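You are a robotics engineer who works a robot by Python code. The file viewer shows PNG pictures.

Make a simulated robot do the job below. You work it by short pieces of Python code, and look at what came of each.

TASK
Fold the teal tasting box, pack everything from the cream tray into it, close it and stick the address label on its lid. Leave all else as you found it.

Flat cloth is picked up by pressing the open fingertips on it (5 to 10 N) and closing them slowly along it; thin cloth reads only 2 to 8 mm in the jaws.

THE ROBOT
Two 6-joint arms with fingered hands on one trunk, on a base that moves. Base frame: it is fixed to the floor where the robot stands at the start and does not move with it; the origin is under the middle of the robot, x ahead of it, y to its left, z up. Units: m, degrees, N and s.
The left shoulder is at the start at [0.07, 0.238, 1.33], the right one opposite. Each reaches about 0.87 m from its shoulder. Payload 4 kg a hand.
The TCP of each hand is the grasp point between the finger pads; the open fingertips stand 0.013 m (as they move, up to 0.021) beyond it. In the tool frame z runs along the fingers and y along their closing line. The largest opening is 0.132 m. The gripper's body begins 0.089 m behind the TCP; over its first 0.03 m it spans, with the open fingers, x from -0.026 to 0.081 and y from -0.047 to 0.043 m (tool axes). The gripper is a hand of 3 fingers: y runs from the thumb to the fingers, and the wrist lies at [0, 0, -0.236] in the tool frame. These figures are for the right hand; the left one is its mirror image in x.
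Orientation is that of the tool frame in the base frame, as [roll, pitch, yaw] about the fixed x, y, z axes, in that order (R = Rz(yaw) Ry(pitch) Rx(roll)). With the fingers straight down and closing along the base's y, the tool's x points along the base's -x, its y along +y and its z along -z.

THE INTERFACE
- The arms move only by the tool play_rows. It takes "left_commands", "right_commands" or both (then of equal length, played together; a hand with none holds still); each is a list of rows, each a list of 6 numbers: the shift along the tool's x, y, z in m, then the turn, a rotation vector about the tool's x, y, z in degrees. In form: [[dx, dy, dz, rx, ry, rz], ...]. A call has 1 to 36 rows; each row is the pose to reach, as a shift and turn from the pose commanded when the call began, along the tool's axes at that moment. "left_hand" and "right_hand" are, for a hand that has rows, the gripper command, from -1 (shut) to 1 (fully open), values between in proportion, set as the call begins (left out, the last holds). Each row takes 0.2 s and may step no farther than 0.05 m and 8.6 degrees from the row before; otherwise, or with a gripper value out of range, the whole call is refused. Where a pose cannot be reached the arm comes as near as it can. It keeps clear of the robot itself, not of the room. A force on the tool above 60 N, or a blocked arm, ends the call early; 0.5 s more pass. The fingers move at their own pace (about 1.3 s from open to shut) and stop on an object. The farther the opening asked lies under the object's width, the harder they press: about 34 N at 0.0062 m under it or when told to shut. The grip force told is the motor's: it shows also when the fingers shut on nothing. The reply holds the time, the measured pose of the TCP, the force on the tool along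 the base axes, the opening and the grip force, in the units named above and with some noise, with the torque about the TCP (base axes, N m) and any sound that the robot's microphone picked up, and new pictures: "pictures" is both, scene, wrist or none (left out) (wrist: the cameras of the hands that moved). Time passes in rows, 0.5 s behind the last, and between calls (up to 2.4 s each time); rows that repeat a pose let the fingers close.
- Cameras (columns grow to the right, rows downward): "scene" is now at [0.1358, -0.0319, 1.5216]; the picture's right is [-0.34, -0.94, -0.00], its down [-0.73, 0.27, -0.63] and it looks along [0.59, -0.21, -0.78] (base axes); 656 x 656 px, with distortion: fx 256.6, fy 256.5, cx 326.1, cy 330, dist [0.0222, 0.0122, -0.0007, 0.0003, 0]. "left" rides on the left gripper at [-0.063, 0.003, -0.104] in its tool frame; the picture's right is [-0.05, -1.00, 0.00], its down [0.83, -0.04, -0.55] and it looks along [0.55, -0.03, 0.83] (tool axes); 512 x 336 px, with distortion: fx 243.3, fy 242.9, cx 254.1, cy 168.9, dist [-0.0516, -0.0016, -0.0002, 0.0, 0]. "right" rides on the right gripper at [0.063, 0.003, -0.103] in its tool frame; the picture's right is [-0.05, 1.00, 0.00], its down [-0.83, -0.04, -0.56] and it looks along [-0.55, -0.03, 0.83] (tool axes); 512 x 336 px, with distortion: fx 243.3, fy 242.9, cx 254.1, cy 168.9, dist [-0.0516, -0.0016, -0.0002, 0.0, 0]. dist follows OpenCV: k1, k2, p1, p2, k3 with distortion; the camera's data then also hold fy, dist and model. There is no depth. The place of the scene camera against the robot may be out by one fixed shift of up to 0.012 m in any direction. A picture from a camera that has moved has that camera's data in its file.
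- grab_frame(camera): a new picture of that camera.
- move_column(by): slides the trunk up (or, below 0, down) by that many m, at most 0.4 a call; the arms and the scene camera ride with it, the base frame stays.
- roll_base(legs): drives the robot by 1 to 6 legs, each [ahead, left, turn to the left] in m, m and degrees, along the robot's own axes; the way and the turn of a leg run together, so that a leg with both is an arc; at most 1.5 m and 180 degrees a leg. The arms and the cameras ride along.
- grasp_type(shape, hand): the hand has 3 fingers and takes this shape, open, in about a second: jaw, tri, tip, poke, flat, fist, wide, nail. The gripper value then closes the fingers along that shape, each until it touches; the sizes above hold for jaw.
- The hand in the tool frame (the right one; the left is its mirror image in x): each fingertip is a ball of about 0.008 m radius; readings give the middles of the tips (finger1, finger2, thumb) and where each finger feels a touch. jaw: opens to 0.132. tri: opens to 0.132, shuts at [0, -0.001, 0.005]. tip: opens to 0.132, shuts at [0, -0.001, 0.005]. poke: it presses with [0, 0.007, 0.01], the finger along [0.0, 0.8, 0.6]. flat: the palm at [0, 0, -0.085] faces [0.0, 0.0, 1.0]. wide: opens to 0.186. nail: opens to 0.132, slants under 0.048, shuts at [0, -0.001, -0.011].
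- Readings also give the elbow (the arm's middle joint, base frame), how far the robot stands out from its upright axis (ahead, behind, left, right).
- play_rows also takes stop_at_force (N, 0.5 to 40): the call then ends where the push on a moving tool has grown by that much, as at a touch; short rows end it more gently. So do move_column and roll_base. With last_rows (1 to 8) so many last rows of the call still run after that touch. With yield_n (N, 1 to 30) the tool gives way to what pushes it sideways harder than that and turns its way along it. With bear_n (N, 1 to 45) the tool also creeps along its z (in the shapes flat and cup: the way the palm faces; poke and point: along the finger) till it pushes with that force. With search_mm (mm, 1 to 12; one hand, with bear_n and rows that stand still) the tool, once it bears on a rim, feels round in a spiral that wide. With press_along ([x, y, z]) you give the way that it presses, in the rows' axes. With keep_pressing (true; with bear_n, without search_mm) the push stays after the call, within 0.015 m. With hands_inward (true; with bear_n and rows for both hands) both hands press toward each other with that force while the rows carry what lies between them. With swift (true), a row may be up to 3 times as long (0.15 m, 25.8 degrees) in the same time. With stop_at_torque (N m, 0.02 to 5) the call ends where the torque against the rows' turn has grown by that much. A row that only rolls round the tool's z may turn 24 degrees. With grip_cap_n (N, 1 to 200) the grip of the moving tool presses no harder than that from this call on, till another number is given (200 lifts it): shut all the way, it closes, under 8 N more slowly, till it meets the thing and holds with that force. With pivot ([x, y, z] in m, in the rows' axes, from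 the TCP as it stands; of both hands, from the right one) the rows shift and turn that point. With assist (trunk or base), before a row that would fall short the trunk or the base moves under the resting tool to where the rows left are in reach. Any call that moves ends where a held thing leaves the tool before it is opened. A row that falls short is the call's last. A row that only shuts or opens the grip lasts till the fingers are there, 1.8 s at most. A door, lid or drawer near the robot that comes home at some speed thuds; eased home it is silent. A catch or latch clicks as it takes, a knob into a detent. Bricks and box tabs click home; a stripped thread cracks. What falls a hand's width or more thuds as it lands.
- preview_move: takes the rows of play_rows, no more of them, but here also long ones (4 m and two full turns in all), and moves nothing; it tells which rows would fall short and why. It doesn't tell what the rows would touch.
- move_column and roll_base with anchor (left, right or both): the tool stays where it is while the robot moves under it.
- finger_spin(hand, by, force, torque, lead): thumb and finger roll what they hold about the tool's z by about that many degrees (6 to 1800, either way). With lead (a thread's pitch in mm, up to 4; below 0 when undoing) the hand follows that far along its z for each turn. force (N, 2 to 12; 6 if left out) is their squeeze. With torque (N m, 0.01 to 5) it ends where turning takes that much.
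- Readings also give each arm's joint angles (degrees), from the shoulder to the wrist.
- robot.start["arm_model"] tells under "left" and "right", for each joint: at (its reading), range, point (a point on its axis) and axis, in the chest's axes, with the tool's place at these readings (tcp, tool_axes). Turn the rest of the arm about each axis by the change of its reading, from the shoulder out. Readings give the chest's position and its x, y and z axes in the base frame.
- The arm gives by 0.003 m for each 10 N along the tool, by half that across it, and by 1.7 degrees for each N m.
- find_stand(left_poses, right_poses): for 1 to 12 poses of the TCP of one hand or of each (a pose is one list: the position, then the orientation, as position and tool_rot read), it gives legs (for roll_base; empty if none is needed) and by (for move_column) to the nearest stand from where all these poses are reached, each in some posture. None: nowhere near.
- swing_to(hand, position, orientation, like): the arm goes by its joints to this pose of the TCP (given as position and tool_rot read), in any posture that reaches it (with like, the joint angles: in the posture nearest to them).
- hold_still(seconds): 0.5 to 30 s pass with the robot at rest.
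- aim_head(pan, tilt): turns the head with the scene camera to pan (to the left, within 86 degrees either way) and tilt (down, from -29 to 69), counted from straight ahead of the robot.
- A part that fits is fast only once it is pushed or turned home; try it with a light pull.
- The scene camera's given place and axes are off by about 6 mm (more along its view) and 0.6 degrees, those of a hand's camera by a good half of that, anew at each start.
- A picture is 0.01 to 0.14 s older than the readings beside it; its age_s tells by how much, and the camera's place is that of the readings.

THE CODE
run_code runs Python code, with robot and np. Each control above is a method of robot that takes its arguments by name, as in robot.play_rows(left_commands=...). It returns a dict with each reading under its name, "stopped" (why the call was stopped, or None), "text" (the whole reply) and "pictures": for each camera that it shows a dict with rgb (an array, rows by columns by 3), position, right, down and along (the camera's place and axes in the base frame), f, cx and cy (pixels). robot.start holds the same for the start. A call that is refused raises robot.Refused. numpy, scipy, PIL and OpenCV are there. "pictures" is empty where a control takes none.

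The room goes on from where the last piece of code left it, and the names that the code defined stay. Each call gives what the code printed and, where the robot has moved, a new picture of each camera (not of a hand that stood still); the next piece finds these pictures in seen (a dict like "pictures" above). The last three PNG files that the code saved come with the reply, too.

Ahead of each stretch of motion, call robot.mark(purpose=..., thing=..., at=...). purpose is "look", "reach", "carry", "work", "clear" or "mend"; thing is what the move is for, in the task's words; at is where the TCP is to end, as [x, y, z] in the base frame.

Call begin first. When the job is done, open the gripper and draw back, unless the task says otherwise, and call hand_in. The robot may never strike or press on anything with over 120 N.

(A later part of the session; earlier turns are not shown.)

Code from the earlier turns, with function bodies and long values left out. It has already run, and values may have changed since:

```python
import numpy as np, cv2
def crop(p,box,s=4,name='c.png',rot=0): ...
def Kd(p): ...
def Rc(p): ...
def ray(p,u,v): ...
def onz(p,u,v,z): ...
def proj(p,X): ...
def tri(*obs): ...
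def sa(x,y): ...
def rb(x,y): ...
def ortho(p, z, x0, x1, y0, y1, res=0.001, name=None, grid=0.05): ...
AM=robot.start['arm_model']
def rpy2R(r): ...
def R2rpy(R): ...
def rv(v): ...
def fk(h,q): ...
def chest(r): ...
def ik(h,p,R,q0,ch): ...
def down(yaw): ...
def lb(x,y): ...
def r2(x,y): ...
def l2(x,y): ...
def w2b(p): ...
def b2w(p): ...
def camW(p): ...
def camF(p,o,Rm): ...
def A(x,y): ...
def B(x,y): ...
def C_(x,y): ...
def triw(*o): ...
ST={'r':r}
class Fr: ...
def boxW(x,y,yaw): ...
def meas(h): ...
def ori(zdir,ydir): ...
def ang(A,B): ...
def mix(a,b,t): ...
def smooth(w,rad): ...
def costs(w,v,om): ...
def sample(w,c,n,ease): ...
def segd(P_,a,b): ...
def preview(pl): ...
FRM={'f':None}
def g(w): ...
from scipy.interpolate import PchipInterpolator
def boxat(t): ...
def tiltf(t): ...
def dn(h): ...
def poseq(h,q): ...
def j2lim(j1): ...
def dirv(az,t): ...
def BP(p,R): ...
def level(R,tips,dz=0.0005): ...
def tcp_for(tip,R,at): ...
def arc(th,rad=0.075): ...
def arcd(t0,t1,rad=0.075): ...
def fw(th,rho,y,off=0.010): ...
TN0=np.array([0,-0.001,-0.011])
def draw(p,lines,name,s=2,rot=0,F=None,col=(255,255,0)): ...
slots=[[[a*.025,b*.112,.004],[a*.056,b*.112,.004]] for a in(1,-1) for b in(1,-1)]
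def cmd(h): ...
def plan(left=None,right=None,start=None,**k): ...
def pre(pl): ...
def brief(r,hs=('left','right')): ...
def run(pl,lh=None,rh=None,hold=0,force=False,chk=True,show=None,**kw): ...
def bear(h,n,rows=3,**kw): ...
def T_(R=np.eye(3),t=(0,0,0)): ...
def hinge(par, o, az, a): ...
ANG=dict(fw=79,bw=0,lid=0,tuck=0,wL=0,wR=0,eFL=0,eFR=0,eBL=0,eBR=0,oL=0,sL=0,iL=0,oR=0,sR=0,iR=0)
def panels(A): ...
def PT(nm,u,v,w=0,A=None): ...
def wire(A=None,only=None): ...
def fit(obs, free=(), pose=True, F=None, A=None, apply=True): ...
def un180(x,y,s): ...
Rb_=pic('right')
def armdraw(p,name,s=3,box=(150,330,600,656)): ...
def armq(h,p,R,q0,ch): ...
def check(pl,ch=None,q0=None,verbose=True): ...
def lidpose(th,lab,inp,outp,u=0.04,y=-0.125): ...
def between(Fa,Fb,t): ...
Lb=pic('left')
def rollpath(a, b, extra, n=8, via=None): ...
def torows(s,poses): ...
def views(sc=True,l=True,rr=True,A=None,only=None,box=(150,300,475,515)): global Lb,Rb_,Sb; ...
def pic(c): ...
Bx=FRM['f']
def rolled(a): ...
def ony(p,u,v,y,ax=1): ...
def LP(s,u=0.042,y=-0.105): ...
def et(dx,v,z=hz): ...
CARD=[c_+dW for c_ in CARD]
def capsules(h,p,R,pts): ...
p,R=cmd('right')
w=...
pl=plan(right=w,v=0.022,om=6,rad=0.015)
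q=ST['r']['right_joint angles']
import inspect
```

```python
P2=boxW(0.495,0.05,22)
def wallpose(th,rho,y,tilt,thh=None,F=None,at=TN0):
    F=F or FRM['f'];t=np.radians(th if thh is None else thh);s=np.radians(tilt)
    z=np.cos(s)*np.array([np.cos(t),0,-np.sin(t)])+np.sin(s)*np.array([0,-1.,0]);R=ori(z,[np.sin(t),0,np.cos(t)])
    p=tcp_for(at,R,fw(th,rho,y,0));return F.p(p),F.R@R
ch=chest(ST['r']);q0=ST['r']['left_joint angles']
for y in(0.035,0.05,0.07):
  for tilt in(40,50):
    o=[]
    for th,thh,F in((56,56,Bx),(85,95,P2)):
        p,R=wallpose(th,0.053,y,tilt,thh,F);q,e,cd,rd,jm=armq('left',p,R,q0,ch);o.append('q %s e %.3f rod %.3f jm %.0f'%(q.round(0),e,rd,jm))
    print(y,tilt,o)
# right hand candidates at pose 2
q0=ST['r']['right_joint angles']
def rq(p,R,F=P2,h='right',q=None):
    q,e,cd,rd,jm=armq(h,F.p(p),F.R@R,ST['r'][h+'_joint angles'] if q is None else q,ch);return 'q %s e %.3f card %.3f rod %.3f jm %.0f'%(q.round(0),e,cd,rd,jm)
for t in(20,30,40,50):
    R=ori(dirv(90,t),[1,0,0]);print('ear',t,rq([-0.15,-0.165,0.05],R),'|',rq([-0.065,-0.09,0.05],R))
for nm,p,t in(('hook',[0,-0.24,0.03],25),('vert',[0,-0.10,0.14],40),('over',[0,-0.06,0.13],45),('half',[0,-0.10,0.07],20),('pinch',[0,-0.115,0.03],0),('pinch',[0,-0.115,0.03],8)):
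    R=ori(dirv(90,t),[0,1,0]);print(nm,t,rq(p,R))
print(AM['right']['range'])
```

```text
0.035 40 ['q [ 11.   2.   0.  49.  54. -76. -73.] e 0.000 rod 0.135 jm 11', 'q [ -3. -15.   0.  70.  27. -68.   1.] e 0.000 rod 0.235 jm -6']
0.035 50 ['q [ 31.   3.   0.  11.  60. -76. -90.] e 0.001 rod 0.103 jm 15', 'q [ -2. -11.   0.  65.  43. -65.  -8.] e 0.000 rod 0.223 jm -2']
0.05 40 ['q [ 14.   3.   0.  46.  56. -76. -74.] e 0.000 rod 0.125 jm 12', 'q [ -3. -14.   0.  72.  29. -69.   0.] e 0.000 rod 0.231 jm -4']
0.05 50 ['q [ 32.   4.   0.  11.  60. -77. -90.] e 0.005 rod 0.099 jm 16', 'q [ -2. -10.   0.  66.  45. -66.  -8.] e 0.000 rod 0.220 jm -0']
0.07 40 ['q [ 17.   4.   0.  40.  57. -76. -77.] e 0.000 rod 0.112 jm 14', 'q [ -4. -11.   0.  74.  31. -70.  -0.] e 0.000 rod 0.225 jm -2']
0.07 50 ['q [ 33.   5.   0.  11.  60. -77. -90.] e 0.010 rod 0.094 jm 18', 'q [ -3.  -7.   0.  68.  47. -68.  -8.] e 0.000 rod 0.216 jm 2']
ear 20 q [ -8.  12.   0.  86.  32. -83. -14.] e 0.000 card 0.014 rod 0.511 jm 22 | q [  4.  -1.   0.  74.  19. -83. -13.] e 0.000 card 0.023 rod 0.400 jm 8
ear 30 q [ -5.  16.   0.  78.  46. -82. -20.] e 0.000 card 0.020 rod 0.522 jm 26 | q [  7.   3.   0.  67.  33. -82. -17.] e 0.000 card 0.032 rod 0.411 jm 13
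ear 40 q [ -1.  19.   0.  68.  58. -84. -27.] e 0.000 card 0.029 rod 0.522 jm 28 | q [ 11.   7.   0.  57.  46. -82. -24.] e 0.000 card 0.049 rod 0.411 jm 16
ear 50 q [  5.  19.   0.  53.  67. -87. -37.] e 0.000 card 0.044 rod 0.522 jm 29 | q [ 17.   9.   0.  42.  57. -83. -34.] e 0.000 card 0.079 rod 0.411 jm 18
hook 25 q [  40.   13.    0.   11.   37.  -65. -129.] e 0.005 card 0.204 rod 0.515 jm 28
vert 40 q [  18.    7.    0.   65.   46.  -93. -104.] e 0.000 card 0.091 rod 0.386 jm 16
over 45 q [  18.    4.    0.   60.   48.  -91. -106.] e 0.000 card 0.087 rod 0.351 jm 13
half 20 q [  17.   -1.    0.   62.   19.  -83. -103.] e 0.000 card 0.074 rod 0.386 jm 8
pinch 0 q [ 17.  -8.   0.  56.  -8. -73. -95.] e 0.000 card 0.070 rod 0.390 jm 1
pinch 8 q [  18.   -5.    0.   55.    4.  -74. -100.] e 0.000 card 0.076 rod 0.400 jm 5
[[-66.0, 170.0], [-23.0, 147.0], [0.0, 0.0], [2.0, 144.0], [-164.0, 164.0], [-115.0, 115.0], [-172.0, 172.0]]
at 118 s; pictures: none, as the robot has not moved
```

```python
def trayclear(F):
    pts=np.vstack([np.linspace([-.078,-.119,0],[-.078,-.193,0],8),np.linspace([-.073,-.193,0],[-.071,-.275,0],12),np.linspace([-.071,-.275,0],[.071,-.275,0],20)])
    Wp=np.array([b2w(F.p(v)) for v in pts]);dx=np.maximum(np.maximum(0.296-Wp[:,0],Wp[:,0]-0.493),0);dy=np.maximum(Wp[:,1]+0.203,0)
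    return np.hypot(dx,dy).min()
qL=[-3,-7,0,68,47,-68,-8];qE=[-1,19,0,68,58,-84,-27];qH=[30,13,0,30,37,-65,-120];qP=[18,-5,0,55,4,-74,-100]
for dzc in(0,-0.03):
  c2=(ch[0]+[0,0,dzc],ch[1])
  for x,y,yw in((0.495,0.05,22),(0.48,0.065,22),(0.465,0.075,22),(0.48,0.075,18),(0.47,0.06,28),(0.46,0.09,10),(0.48,0.09,0)):
    F=boxW(x,y,yw);a=armq('left',*wallpose(85,0.053,0.06,48,95,F),qL,c2)
    R=ori(dirv(90,42),[1,0,0]);b=armq('right',F.p([-0.15,-0.165,0.05]),F.R@R,qE,c2)
    R=ori(dirv(90,25),[0,1,0]);c=armq('right',F.p([-0.025,-0.235,0.03]),F.R@R,qH,c2)
    R=ori(dirv(90,8),[0,1,0]);d=armq('right',F.p([0,-0.115,0.03]),F.R@R,qP,c2)
    print(dzc,(x,y,yw),'tray %.3f Ljm %.1f | ear card %.3f | hook j4 %.0f e %.3f | pinch jm %.1f card %.3f'%(trayclear(F),a[4],b[2],c[0][3],c[1],d[4],d[2]))
```

```text
0 (0.495, 0.05, 22) tray 0.025 Ljm 0.3 | ear card 0.031 | hook j4 32 e 0.000 | pinch jm 4.7 card 0.076
0 (0.48, 0.065, 22) tray 0.017 Ljm 2.3 | ear card 0.022 | hook j4 41 e 0.000 | pinch jm 2.6 card 0.063
0 (0.465, 0.075, 22) tray 0.007 Ljm 3.8 | ear card 0.014 | hook j4 48 e 0.000 | pinch jm 1.0 card 0.052
0 (0.48, 0.075, 18) tray 0.003 Ljm 4.6 | ear card 0.010 | hook j4 51 e 0.000 | pinch jm 1.6 card 0.056
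0 (0.47, 0.06, 28) tray 0.032 Ljm -0.1 | ear card 0.035 | hook j4 27 e 0.000 | pinch jm 2.6 card 0.068
0 (0.46, 0.09, 10) tray 0.010 Ljm 8.3 | ear card -0.013 | hook j4 69 e 0.000 | pinch jm -1.4 card 0.030
0 (0.48, 0.09, 0) tray 0.018 Ljm 8.7 | ear card -0.015 | hook j4 77 e 0.000 | pinch jm -1.5 card 0.028
-0.03 (0.495, 0.05, 22) tray 0.025 Ljm -0.6 | ear card 0.004 | hook j4 47 e 0.000 | pinch jm 4.4 card 0.046
-0.03 (0.48, 0.065, 22) tray 0.017 Ljm 1.5 | ear card -0.003 | hook j4 53 e 0.000 | pinch jm 2.1 card 0.033
-0.03 (0.465, 0.075, 22) tray 0.007 Ljm 3.2 | ear card -0.009 | hook j4 59 e 0.000 | pinch jm 0.2 card 0.021
-0.03 (0.48, 0.075, 18) tray 0.003 Ljm 4.1 | ear card -0.012 | hook j4 61 e 0.000 | pinch jm 0.9 card 0.025
-0.03 (0.47, 0.06, 28) tray 0.032 Ljm -1.3 | ear card 0.006 | hook j4 44 e 0.000 | pinch jm 2.1 card 0.038
-0.03 (0.46, 0.09, 10) tray 0.010 Ljm 8.1 | ear card -0.028 | hook j4 77 e 0.000 | pinch jm -2.4 card -0.001
-0.03 (0.48, 0.09, 0) tray 0.018 Ljm 8.6 | ear card -0.028 | hook j4 85 e 0.000 | pinch jm -2.5 card -0.003
at 118 s; pictures: none, as the robot has not moved
```

```python
P2=boxW(0.487,0.06,22);YL=0.062;TL=46
G=wallpose(57,0.054,YL,TL,64);Rg_=Bx.R.T@G[1]
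TH45=np.array([0,-0.031,-0.008])
c0=cmd('left');m0=meas('left');print(Bx.inv(c0[0]),Bx.inv(m0[0]))
R0=Bx.R.T@c0[1]
def thumbat(R,at): return BP(tcp_for(TH45,R,at),R)
Rm_=lambda t: mix((np.zeros(3),R0),(np.zeros(3),Rg_),t)[1]
w=[(m0[0]+[0,0,0.02],c0[1]),thumbat(Rm_(0.25),[-0.065,0.048,0.068]),thumbat(Rm_(0.6),[-0.112,0.065,0.098]),thumbat(Rm_(0.9),fw(57,0.092,0.08,0.03)),G]
pl=plan(left=w,v=0.028,om=7,rad=0.02);check(pl);print(pre(pl))
for p,R in pl['left']:
    T=np.array([Bx.inv(p+R@v) for v in (TH45,[0.012,0.03,-0.006],[-0.012,0.03,-0.006])]);t=np.radians(56)
    d=T-[-0.076,0,0.003];print('thumb rho %.3f off %.3f z %.3f | fingers rho'%(d[0]@[-np.cos(t),0,np.sin(t)],d[0]@[np.sin(t),0,np.cos(t)],T[0,2]),(d[1:]@[-np.cos(t),0,np.sin(t)]).round(3),'off',(d[1:]@[np.sin(t),0,np.cos(t)]).round(3))
```

```text
[-0.0167  0.0668  0.004 ] [-0.0165  0.0673  0.014 ]
left 11 rows ikerr 0.000 card 0.300 rods 0.087 q [ 28.   3.   0.  23.  53. -79. -75.] j2margin 2 j4min 23 |j5|max 53 |j6| 57-85 |j7|max 75
[]
thumb rho -0.003 off 0.039 z 0.022 | fingers rho [-0.026 -0.024] off [0.069 0.087]
thumb rho 0.020 off 0.046 z 0.046 | fingers rho [-0.004 -0.   ] off [0.079 0.097]
thumb rho 0.038 off 0.045 z 0.060 | fingers rho [0.014 0.019] off [0.083 0.099]
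thumb rho 0.056 off 0.041 z 0.072 | fingers rho [0.03  0.038] off [0.083 0.097]
thumb rho 0.073 off 0.034 z 0.083 | fingers rho [0.048 0.057] off [0.08  0.092]
thumb rho 0.089 off 0.026 z 0.091 | fingers rho [0.064 0.075] off [0.075 0.086]
thumb rho 0.096 off 0.012 z 0.090 | fingers rho [0.072 0.085] off [0.065 0.073]
thumb rho 0.095 off -0.007 z 0.078 | fingers rho [0.073 0.087] off [0.048 0.055]
thumb rho 0.088 off -0.024 z 0.062 | fingers rho [0.067 0.083] off [0.033 0.038]
thumb rho 0.066 off -0.029 z 0.042 | fingers rho [0.047 0.064] off [0.03  0.033]
thumb rho 0.056 off -0.029 z 0.033 | fingers rho [0.038 0.055] off [0.03  0.032]
at 118 s; pictures: scene
```

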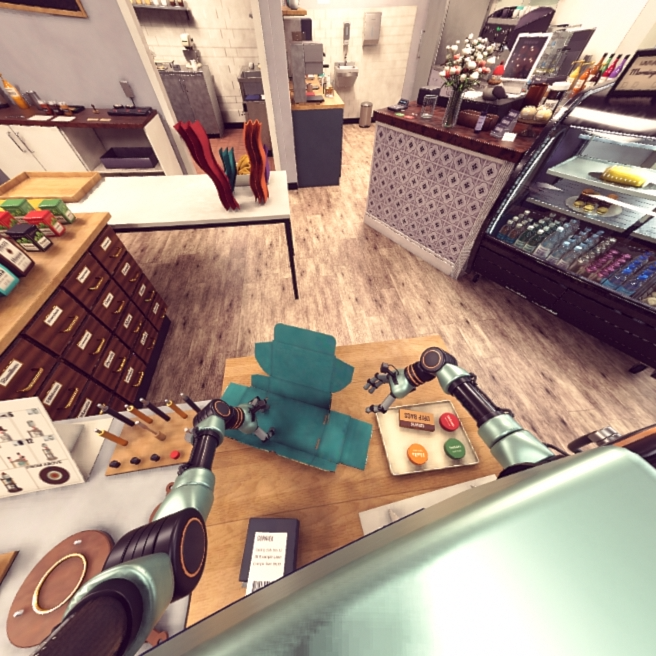

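```python
w=[(m0[0]+[0,0,0.02],c0[1]),thumbat(Rm_(0.25),[-0.062,0.048,0.074]),thumbat(Rm_(0.6),[-0.110,0.065,0.105]),thumbat(Rm_(0.9),fw(57,0.096,0.082,0.03)),G]
pl=plan(left=w,v=0.028,om=7,rad=0.02)
robot.mark(purpose='reach',thing='front wall of the teal tasting box',at=G[0].tolist())
r=run(pl,lh=g(0.045))
views()
```

```text
left p [-0.1016  0.0523  0.0431] F [-0.2 -0.  -1. ] w 0.0431 g 0.0 tips [[-0.0821, 0.0516, 0.0717], [-0.0742, 0.0687, 0.0559], [-0.1347, 0.0611, 0.0366]]
at 121 s; pictures: scene, left, a.png, b.png, c.png
```

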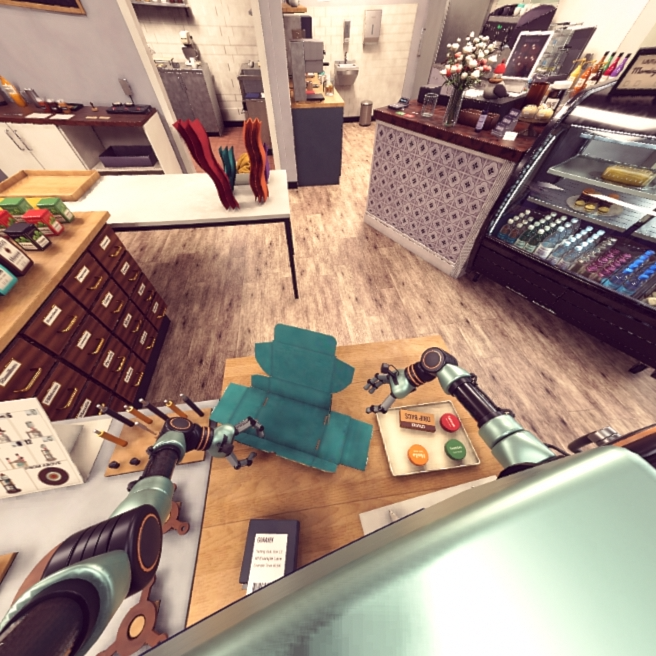

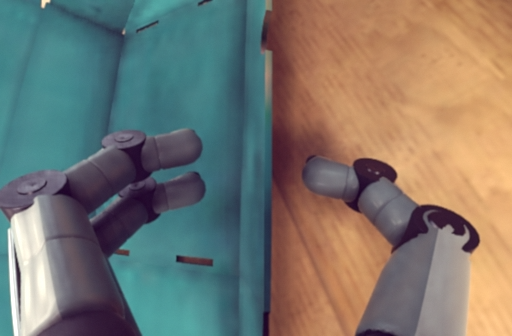

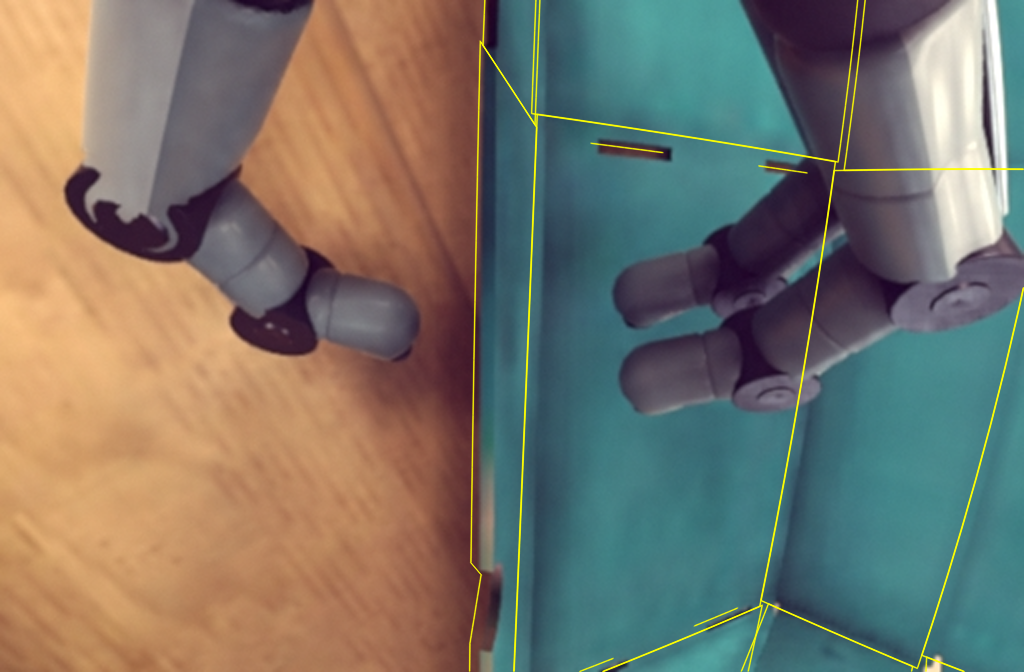

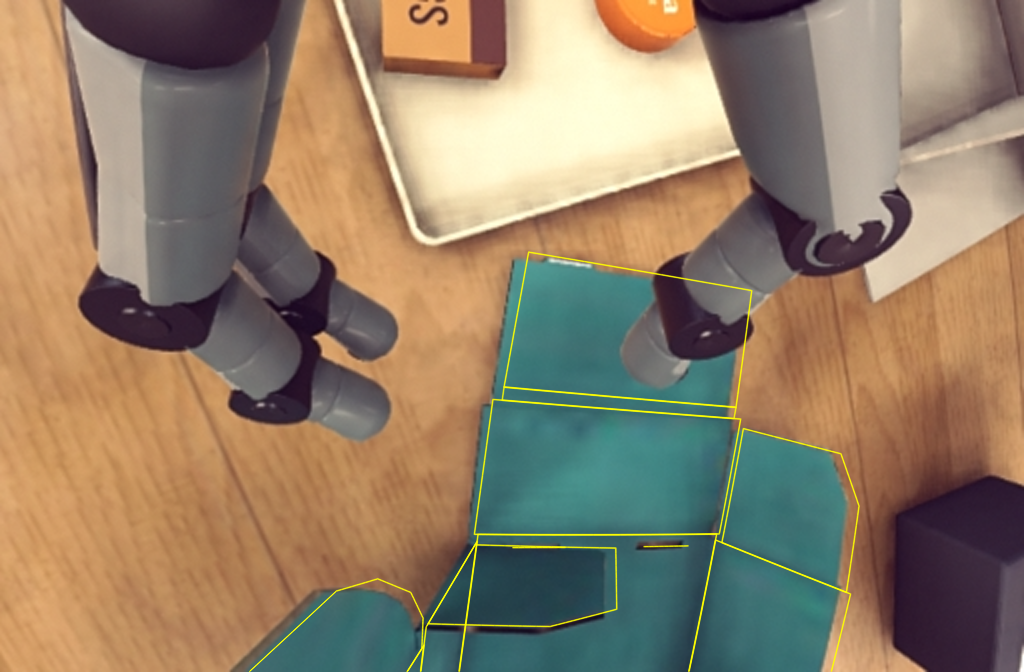

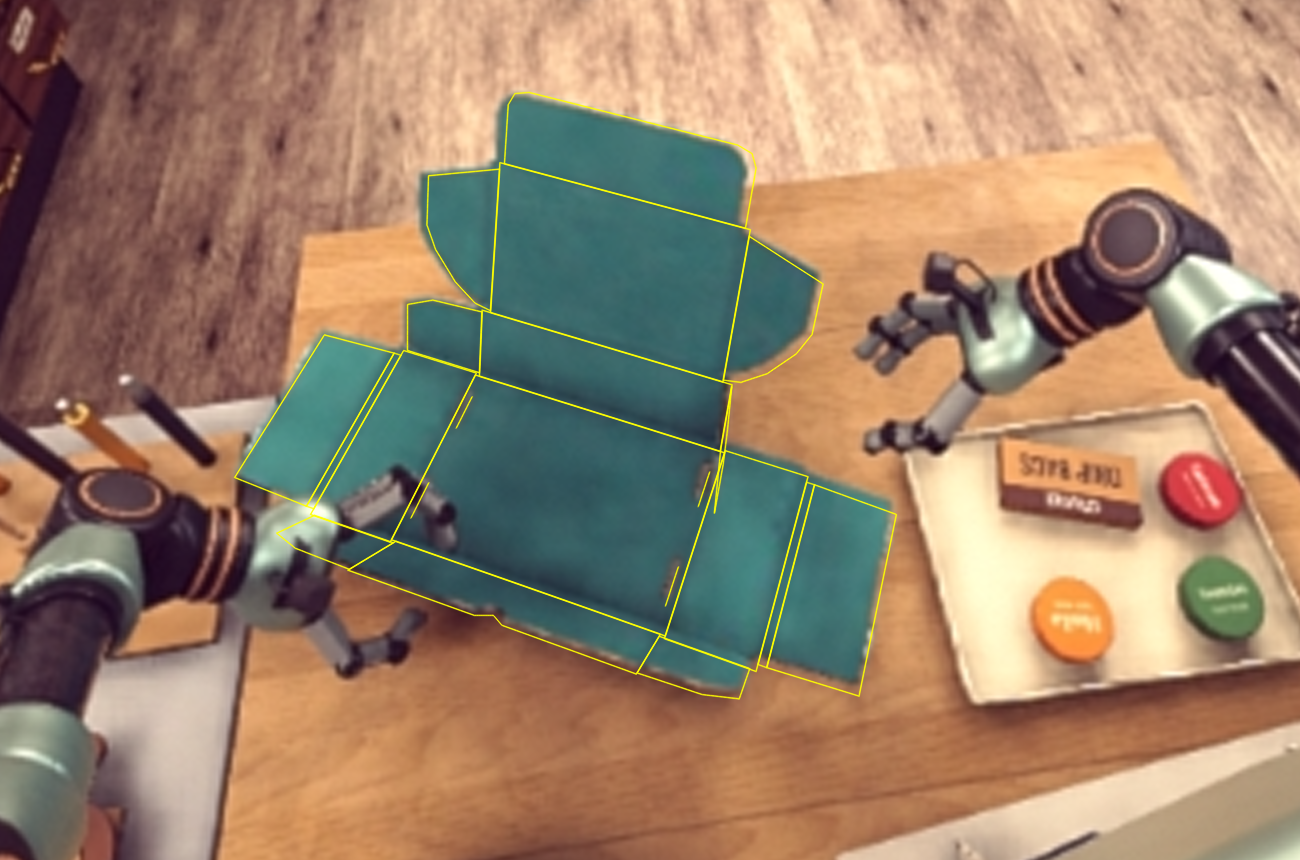

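```python
FRM['f']=Bx=Fr(Bx.p([0.003,0.001,0]),Bx.yaw+0.3)
G=wallpose(57,0.054,YL,TL,64)
robot.mark(purpose='reach',thing='front wall of the teal tasting box',at=G[0].tolist())
r=run({'left':[G]*3},lh=-1,grip_cap_n=30)
print(r['left_touch'],r['left_fingertips'],r['left_ft_torque'])
views(rr=False)
```

```text
left p [-0.1011  0.0527  0.0433] Fmean [0.29 0.06 0.09] w 0.0241 g 0.1 tips [[-0.0914, 0.0518, 0.0657], [-0.0844, 0.0694, 0.0504], [-0.1238, 0.0609, 0.0408]]
Traceback (most recent call last):
  File "code76", line 5, in <module>
    print(r['left_touch'],r['left_fingertips'],r['left_ft_torque'])
          ~^^^^^^^^^^^^^^
KeyError: 'left_touch'
at 122 s; pictures: scene, left
```

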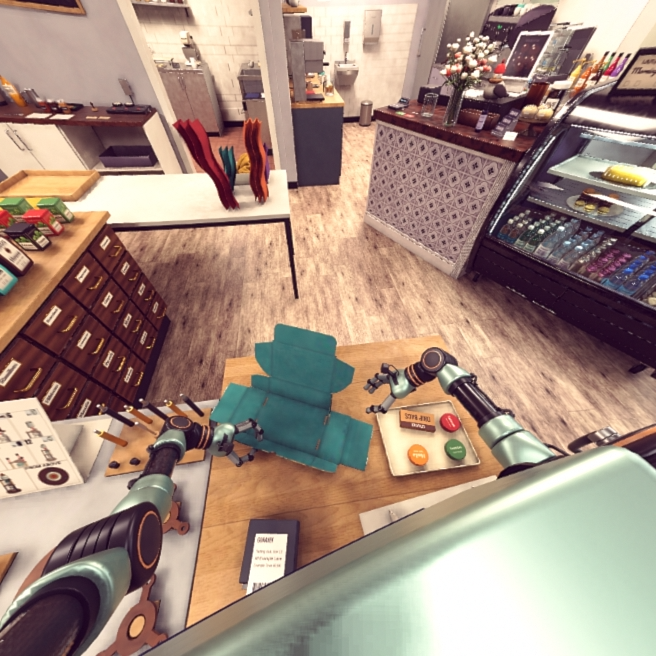

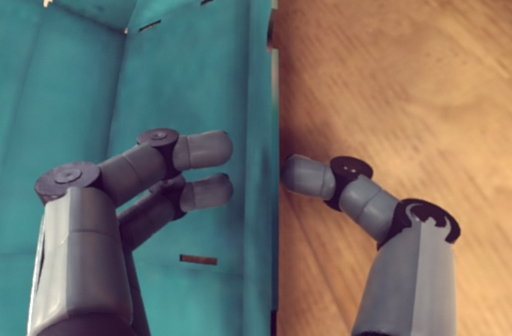

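```python
r=robot.hold_still(seconds=0.5);ST['r']=r;brief(r,('left',));print(r.get('left_touch'),r['left_fingertips'])
views(rr=False)
```

```text
left p [-0.0994  0.0532  0.0443] Fmean [0.72 0.13 0.93] w 0.0 g 29.8 tips [[-0.1021, 0.054, 0.0609], [-0.0948, 0.0701, 0.0461], [-0.1118, 0.0624, 0.048]]
   touch [[-0.1053, 0.0509, 0.0542], [-0.0981, 0.0674, 0.04], [-0.1068, 0.0614, 0.0508]]
[[-0.0099, -0.0009, -0.0063], [0.013, -0.0009, -0.0071], [-0.0009, -0.0038, -0.0122]] [[-0.011, 0.0049, -0.0118], [0.0121, 0.0048, -0.0119], [0.0, -0.0096, -0.0127]]
at 124 s; pictures: scene, left, a.png, c.png
```

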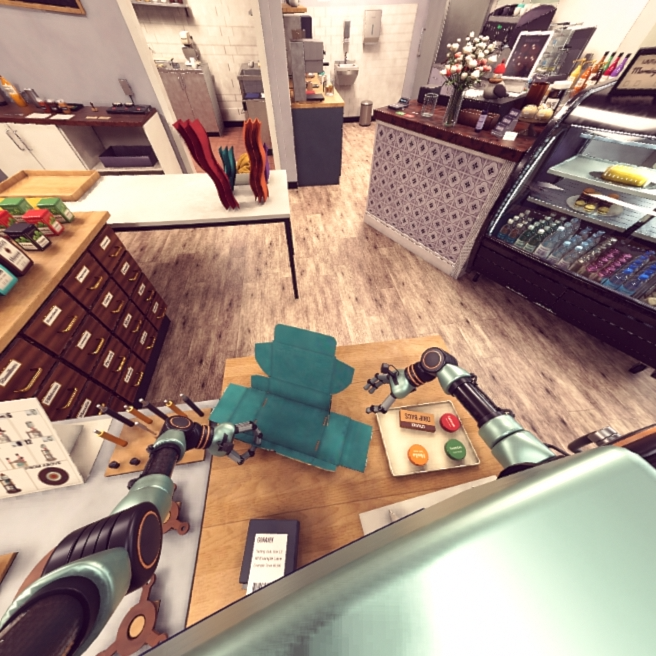

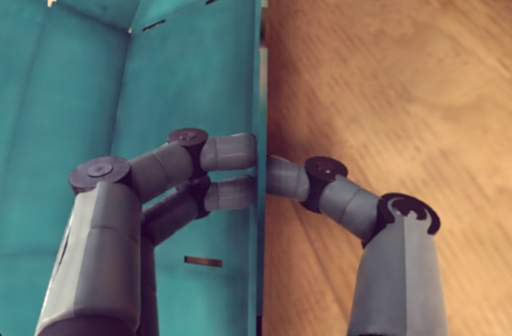

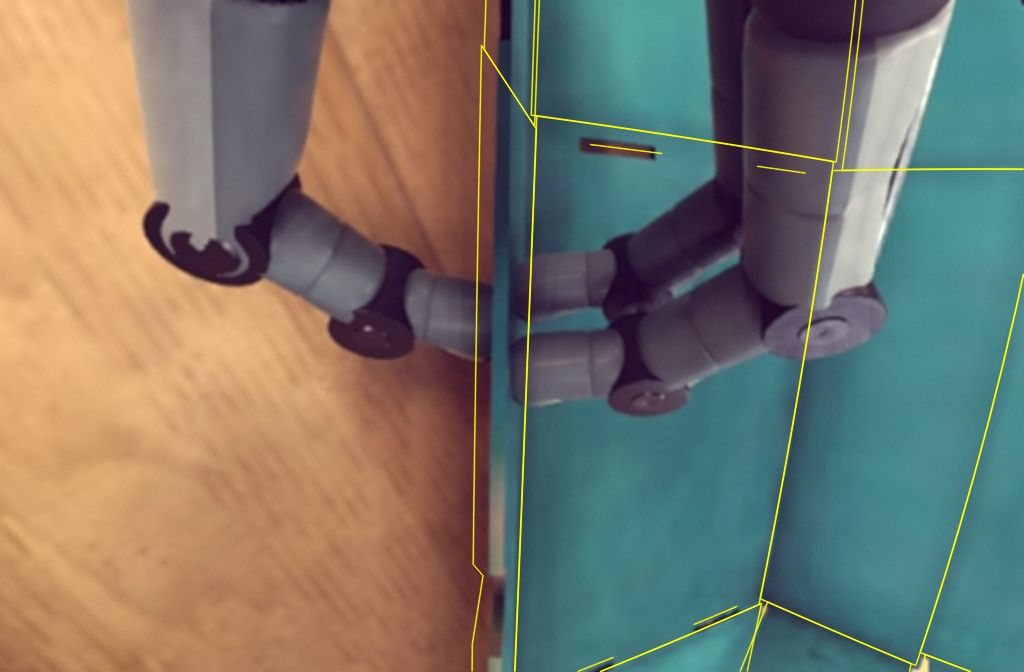

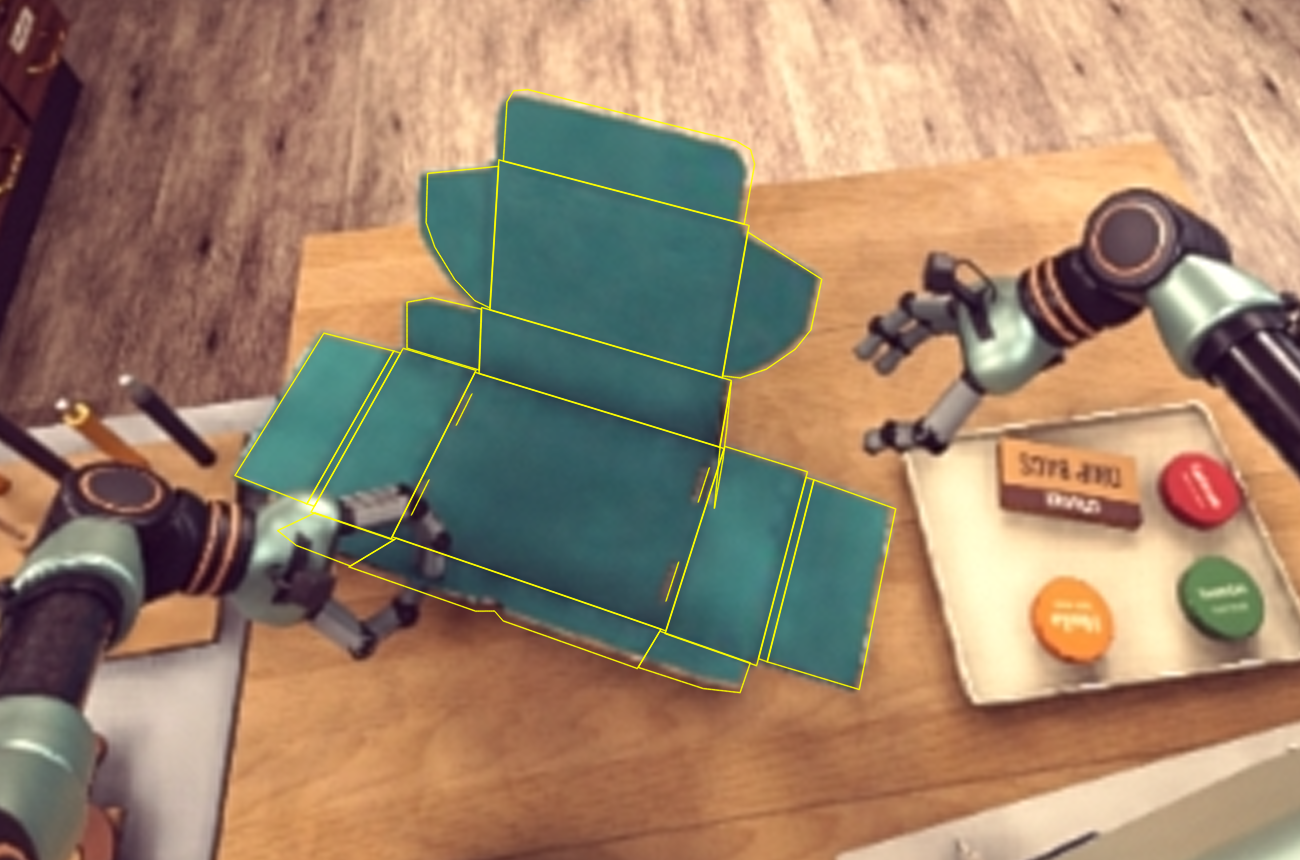

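```python
FRM['f']=Bx=Fr(Bx.p([-0.003,0,0]),Bx.yaw);ANG['fw']=60.5
c0=cmd('left');PINCH=np.array([0,-0.0015,-0.0115])
pp0=Bx.inv(c0[0]+c0[1]@PINCH);print(pp0,b2w(Bx.o),Bx.yaw+9);Rh0=Bx.R.T@c0[1]
def rodclear(F):
    pts=np.vstack([np.linspace([-.073,.193,0],[-.071,.275,0],12),np.linspace([-.071,.275,0],[.071,.275,0],30),np.linspace([.073,.193,0],[.071,.275,0],12)])
    Wp=np.array([b2w(F.p(v))[:2] for v in pts]);return min(np.linalg.norm(Wp-q,axis=1).min()-0.006 for q in([0.57,0.382],[0.505,0.405]))
def hold(F,th,thh,dz=0.):
    R=rv([0,thh-64,0])@Rh0;at=fw(th,0.053,pp0[1],0)+[0,0,dz];return F.p(tcp_for(PINCH,R,at)),F.R@R
print(hold(Bx,60.5,64)[0]-c0[0])
keys=[(b2w(Bx.o)[0],b2w(Bx.o)[1],Bx.yaw+9,60.5,64),(0.482,0.092,-14,64,69),(0.474,0.092,0,68,74),(0.474,0.090,12,72,80)]
K=PchipInterpolator(np.linspace(0,1,len(keys)),np.array(keys))
for t in np.linspace(0,1,9):
    x,y,yw,th,thh=K(t);F=boxW(x,y,yw);o=[]
    for e in(-4,0,4,8):
        pv=fw(th,0.053,pp0[1],0);pv[2]=0;F2=Fr(F.o,F.yaw+e);F2=Fr(F.o+F.p(pv)-F2.p(pv),F.yaw+e);o.append('%.3f/%.3f'%(trayclear(F2),rodclear(F2)))
    print(round(yw),o)
```

```text
[-0.1033  0.0625  0.0492] [0.4954 0.0889 0.779 ] -25.700000000000003
[ 0.001  -0.0007 -0.    ]
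-26 ['0.014/0.018', '0.013/0.015', '0.015/0.012', '0.018/0.007']
-22 ['0.010/0.024', '0.012/0.020', '0.015/0.014', '0.023/0.008']
-17 ['0.007/0.028', '0.011/0.022', '0.017/0.014', '0.028/0.006']
-12 ['0.006/0.029', '0.011/0.021', '0.022/0.012', '0.031/0.002']
-7 ['0.005/0.028', '0.016/0.018', '0.025/0.007', '0.032/0.012']
-2 ['0.010/0.024', '0.019/0.018', '0.024/0.024', '0.028/0.014']
3 ['0.013/0.028', '0.016/0.030', '0.020/0.019', '0.026/0.011']
8 ['0.008/0.037', '0.012/0.026', '0.018/0.021', '0.025/0.029']
12 ['0.004/0.034', '0.009/0.030', '0.016/0.037', '0.028/0.050']
at 124 s; pictures: scene
```

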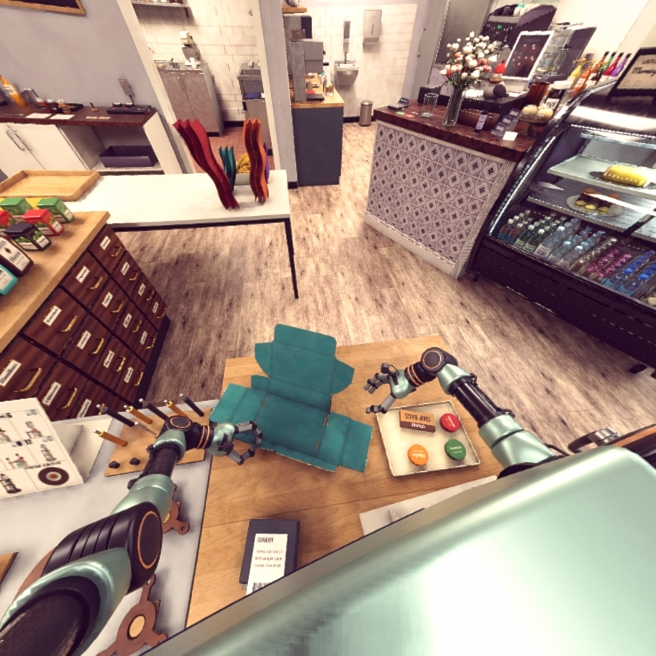

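```python
keys[-1]=(0.474,0.090,13,74,84);K=PchipInterpolator(np.linspace(0,1,len(keys)),np.array(keys))
w=[hold(boxW(*K(t)[:3]),*K(t)[3:],dz=0.0005) for t in np.linspace(0,1,13)[1:]]
pl=plan(left=w,v=0.015,om=4,rad=0);check(pl)
robot.mark(purpose='carry',thing='teal tasting box',at=w[-1][0].tolist())
r=run(pl)
FRM['f']=Bx=boxW(*keys[-1][:3]);ANG['fw']=74
views(box=(150,300,475,530))
```

```text
left 13 rows ikerr 0.000 card 0.294 rods 0.094 q [ -8.  -3.   0.  75.  47. -69. -20.] j2margin 7 j4min 35 |j5|max 53 |j6| 69-81 |j7|max 69
left p [-0.1218 -0.0197  0.0498] F [-0.5  1.5  5.7] w 0.0 g 30.5 tips [[-0.1199, -0.0171, 0.0663], [-0.1277, -0.0034, 0.0497], [-0.1357, -0.019, 0.0575]]
   touch [[-0.1233, -0.0218, 0.0623], [-0.1305, -0.008, 0.0444], [-0.128, -0.0197, 0.0569]]
at 127 s; pictures: scene, left, a.png, b.png, c.png
```

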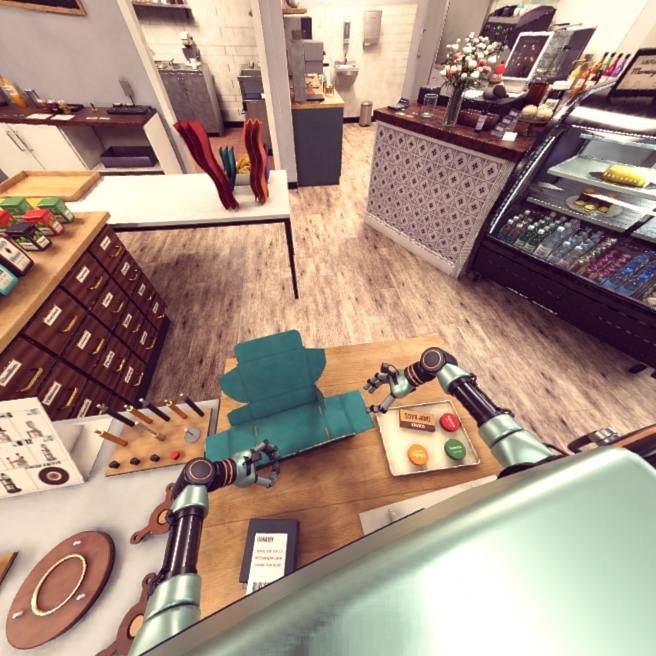

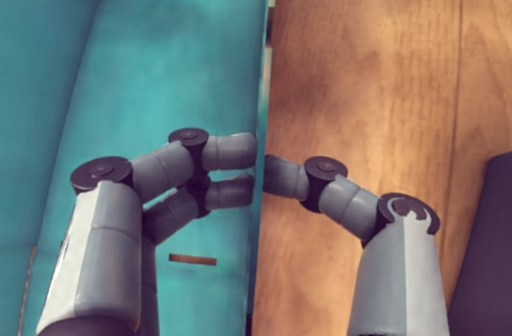

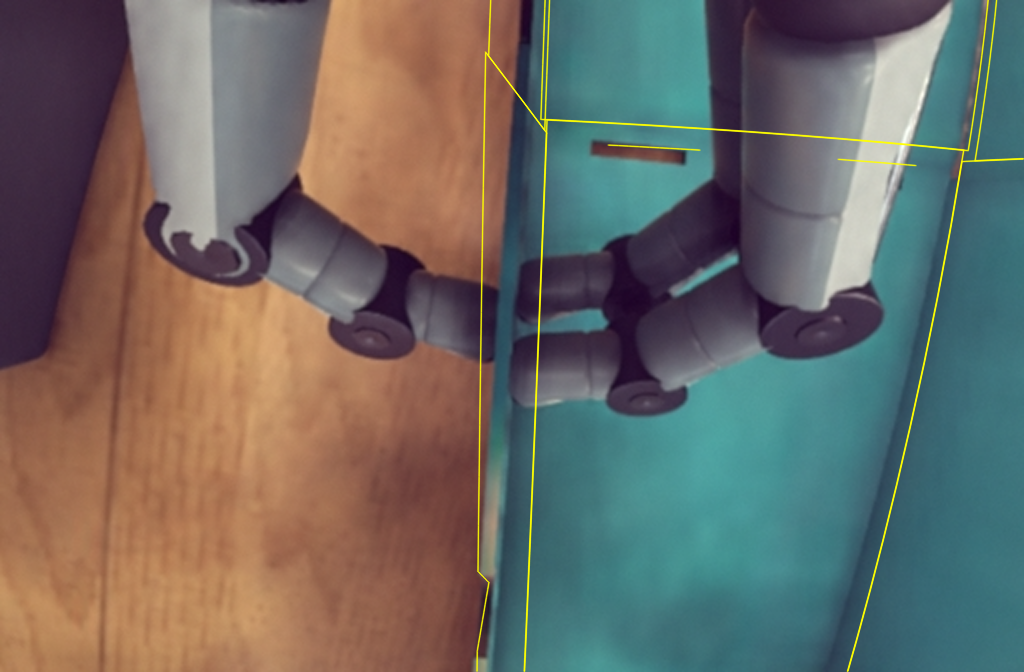

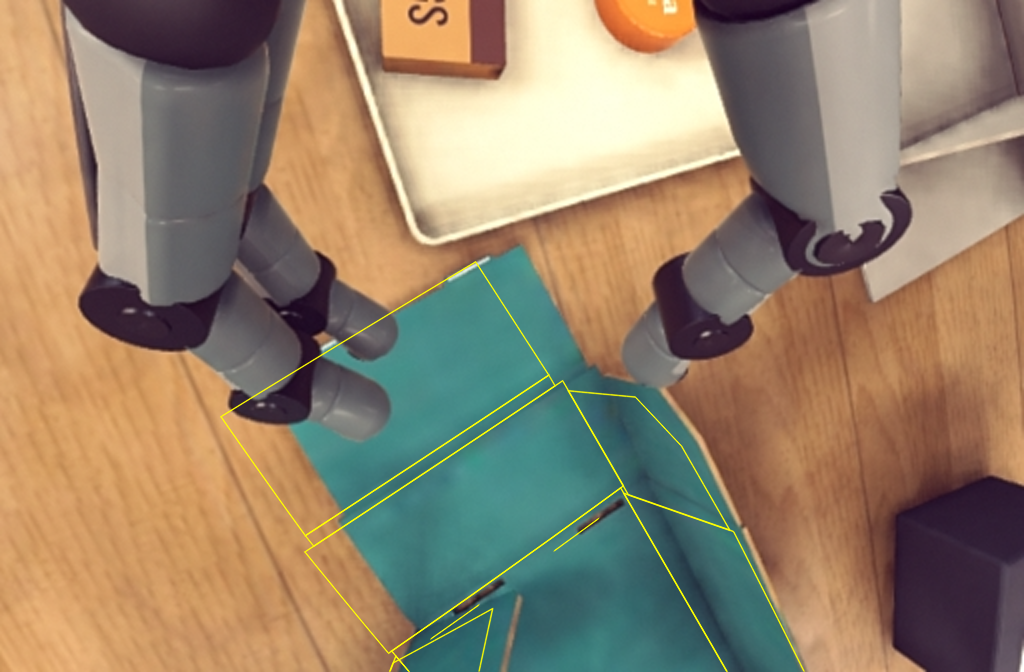

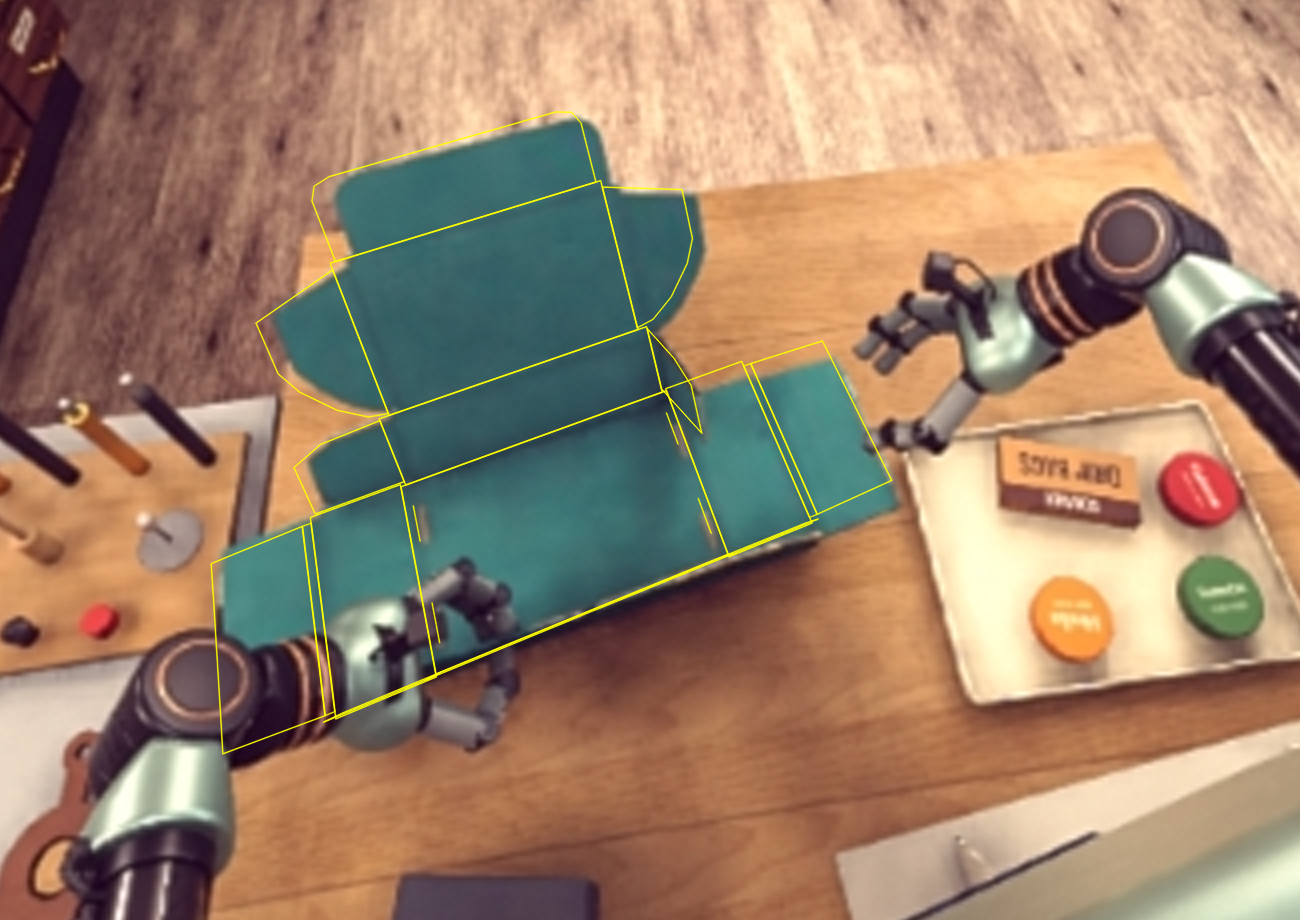

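```python
print(slots)
U=lambda x,y: un180(x,y,2)
obs=[(Rb_,U(522,246),'iR',(0.071,-0.070)),(Rb_,U(597,367),'oR',(0.074,-0.078)),(Rb_,U(600,515),'base',(-0.040,-0.112)),(Rb_,U(480,596),'base',(0.040,-0.112)),(Rb_,U(745,528),'fw',(0.074,0.115)),
     (Lb,U(638,152),'base',(-0.040,0.112)),(Rb_,U(520,597),'eBR',(0.073,0.004))]
for o in obs: print(o[2],PT(o[2],*o[3]).round(3))
Bx=fit(obs,free=('fw','eBR'))
print(Bx.inv(cmd('left')[0]+cmd('left')[1]@PINCH),Bx.inv(meas('left')[0]+meas('left')[1]@PINCH),ST['r']['chest position'])
views(box=(150,300,475,530))
```

```text
[[[0.025, 0.112, 0.004], [0.056, 0.112, 0.004]], [[0.025, -0.112, 0.004], [0.056, -0.112, 0.004]], [[-0.025, 0.112, 0.004], [-0.056, 0.112, 0.004]], [[-0.025, -0.112, 0.004], [-0.056, -0.112, 0.004]]]
iR [-0.07  -0.271  0.003]
oR [-0.078 -0.193  0.003]
base [-0.04  -0.112  0.003]
base [ 0.04  -0.112  0.003]
fw [-0.096 -0.115  0.074]
base [-0.04   0.112  0.003]
eBR [ 0.014 -0.13   0.038]
shift [-0.0107 -0.002 ] dyaw -2.8 {'fw': np.float64(82.8), 'eBR': np.float64(82.4)} res px [2.5 1.6 1.3 1.5 1.4 2.1 3.5] W [0.464  0.0857] 10.2
[-0.0831  0.0601  0.0544] [-0.0814  0.0612  0.0576] [0.5077, -0.337, 1.4582]
at 127 s; pictures: scene, a.png, b.png, c.png
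```

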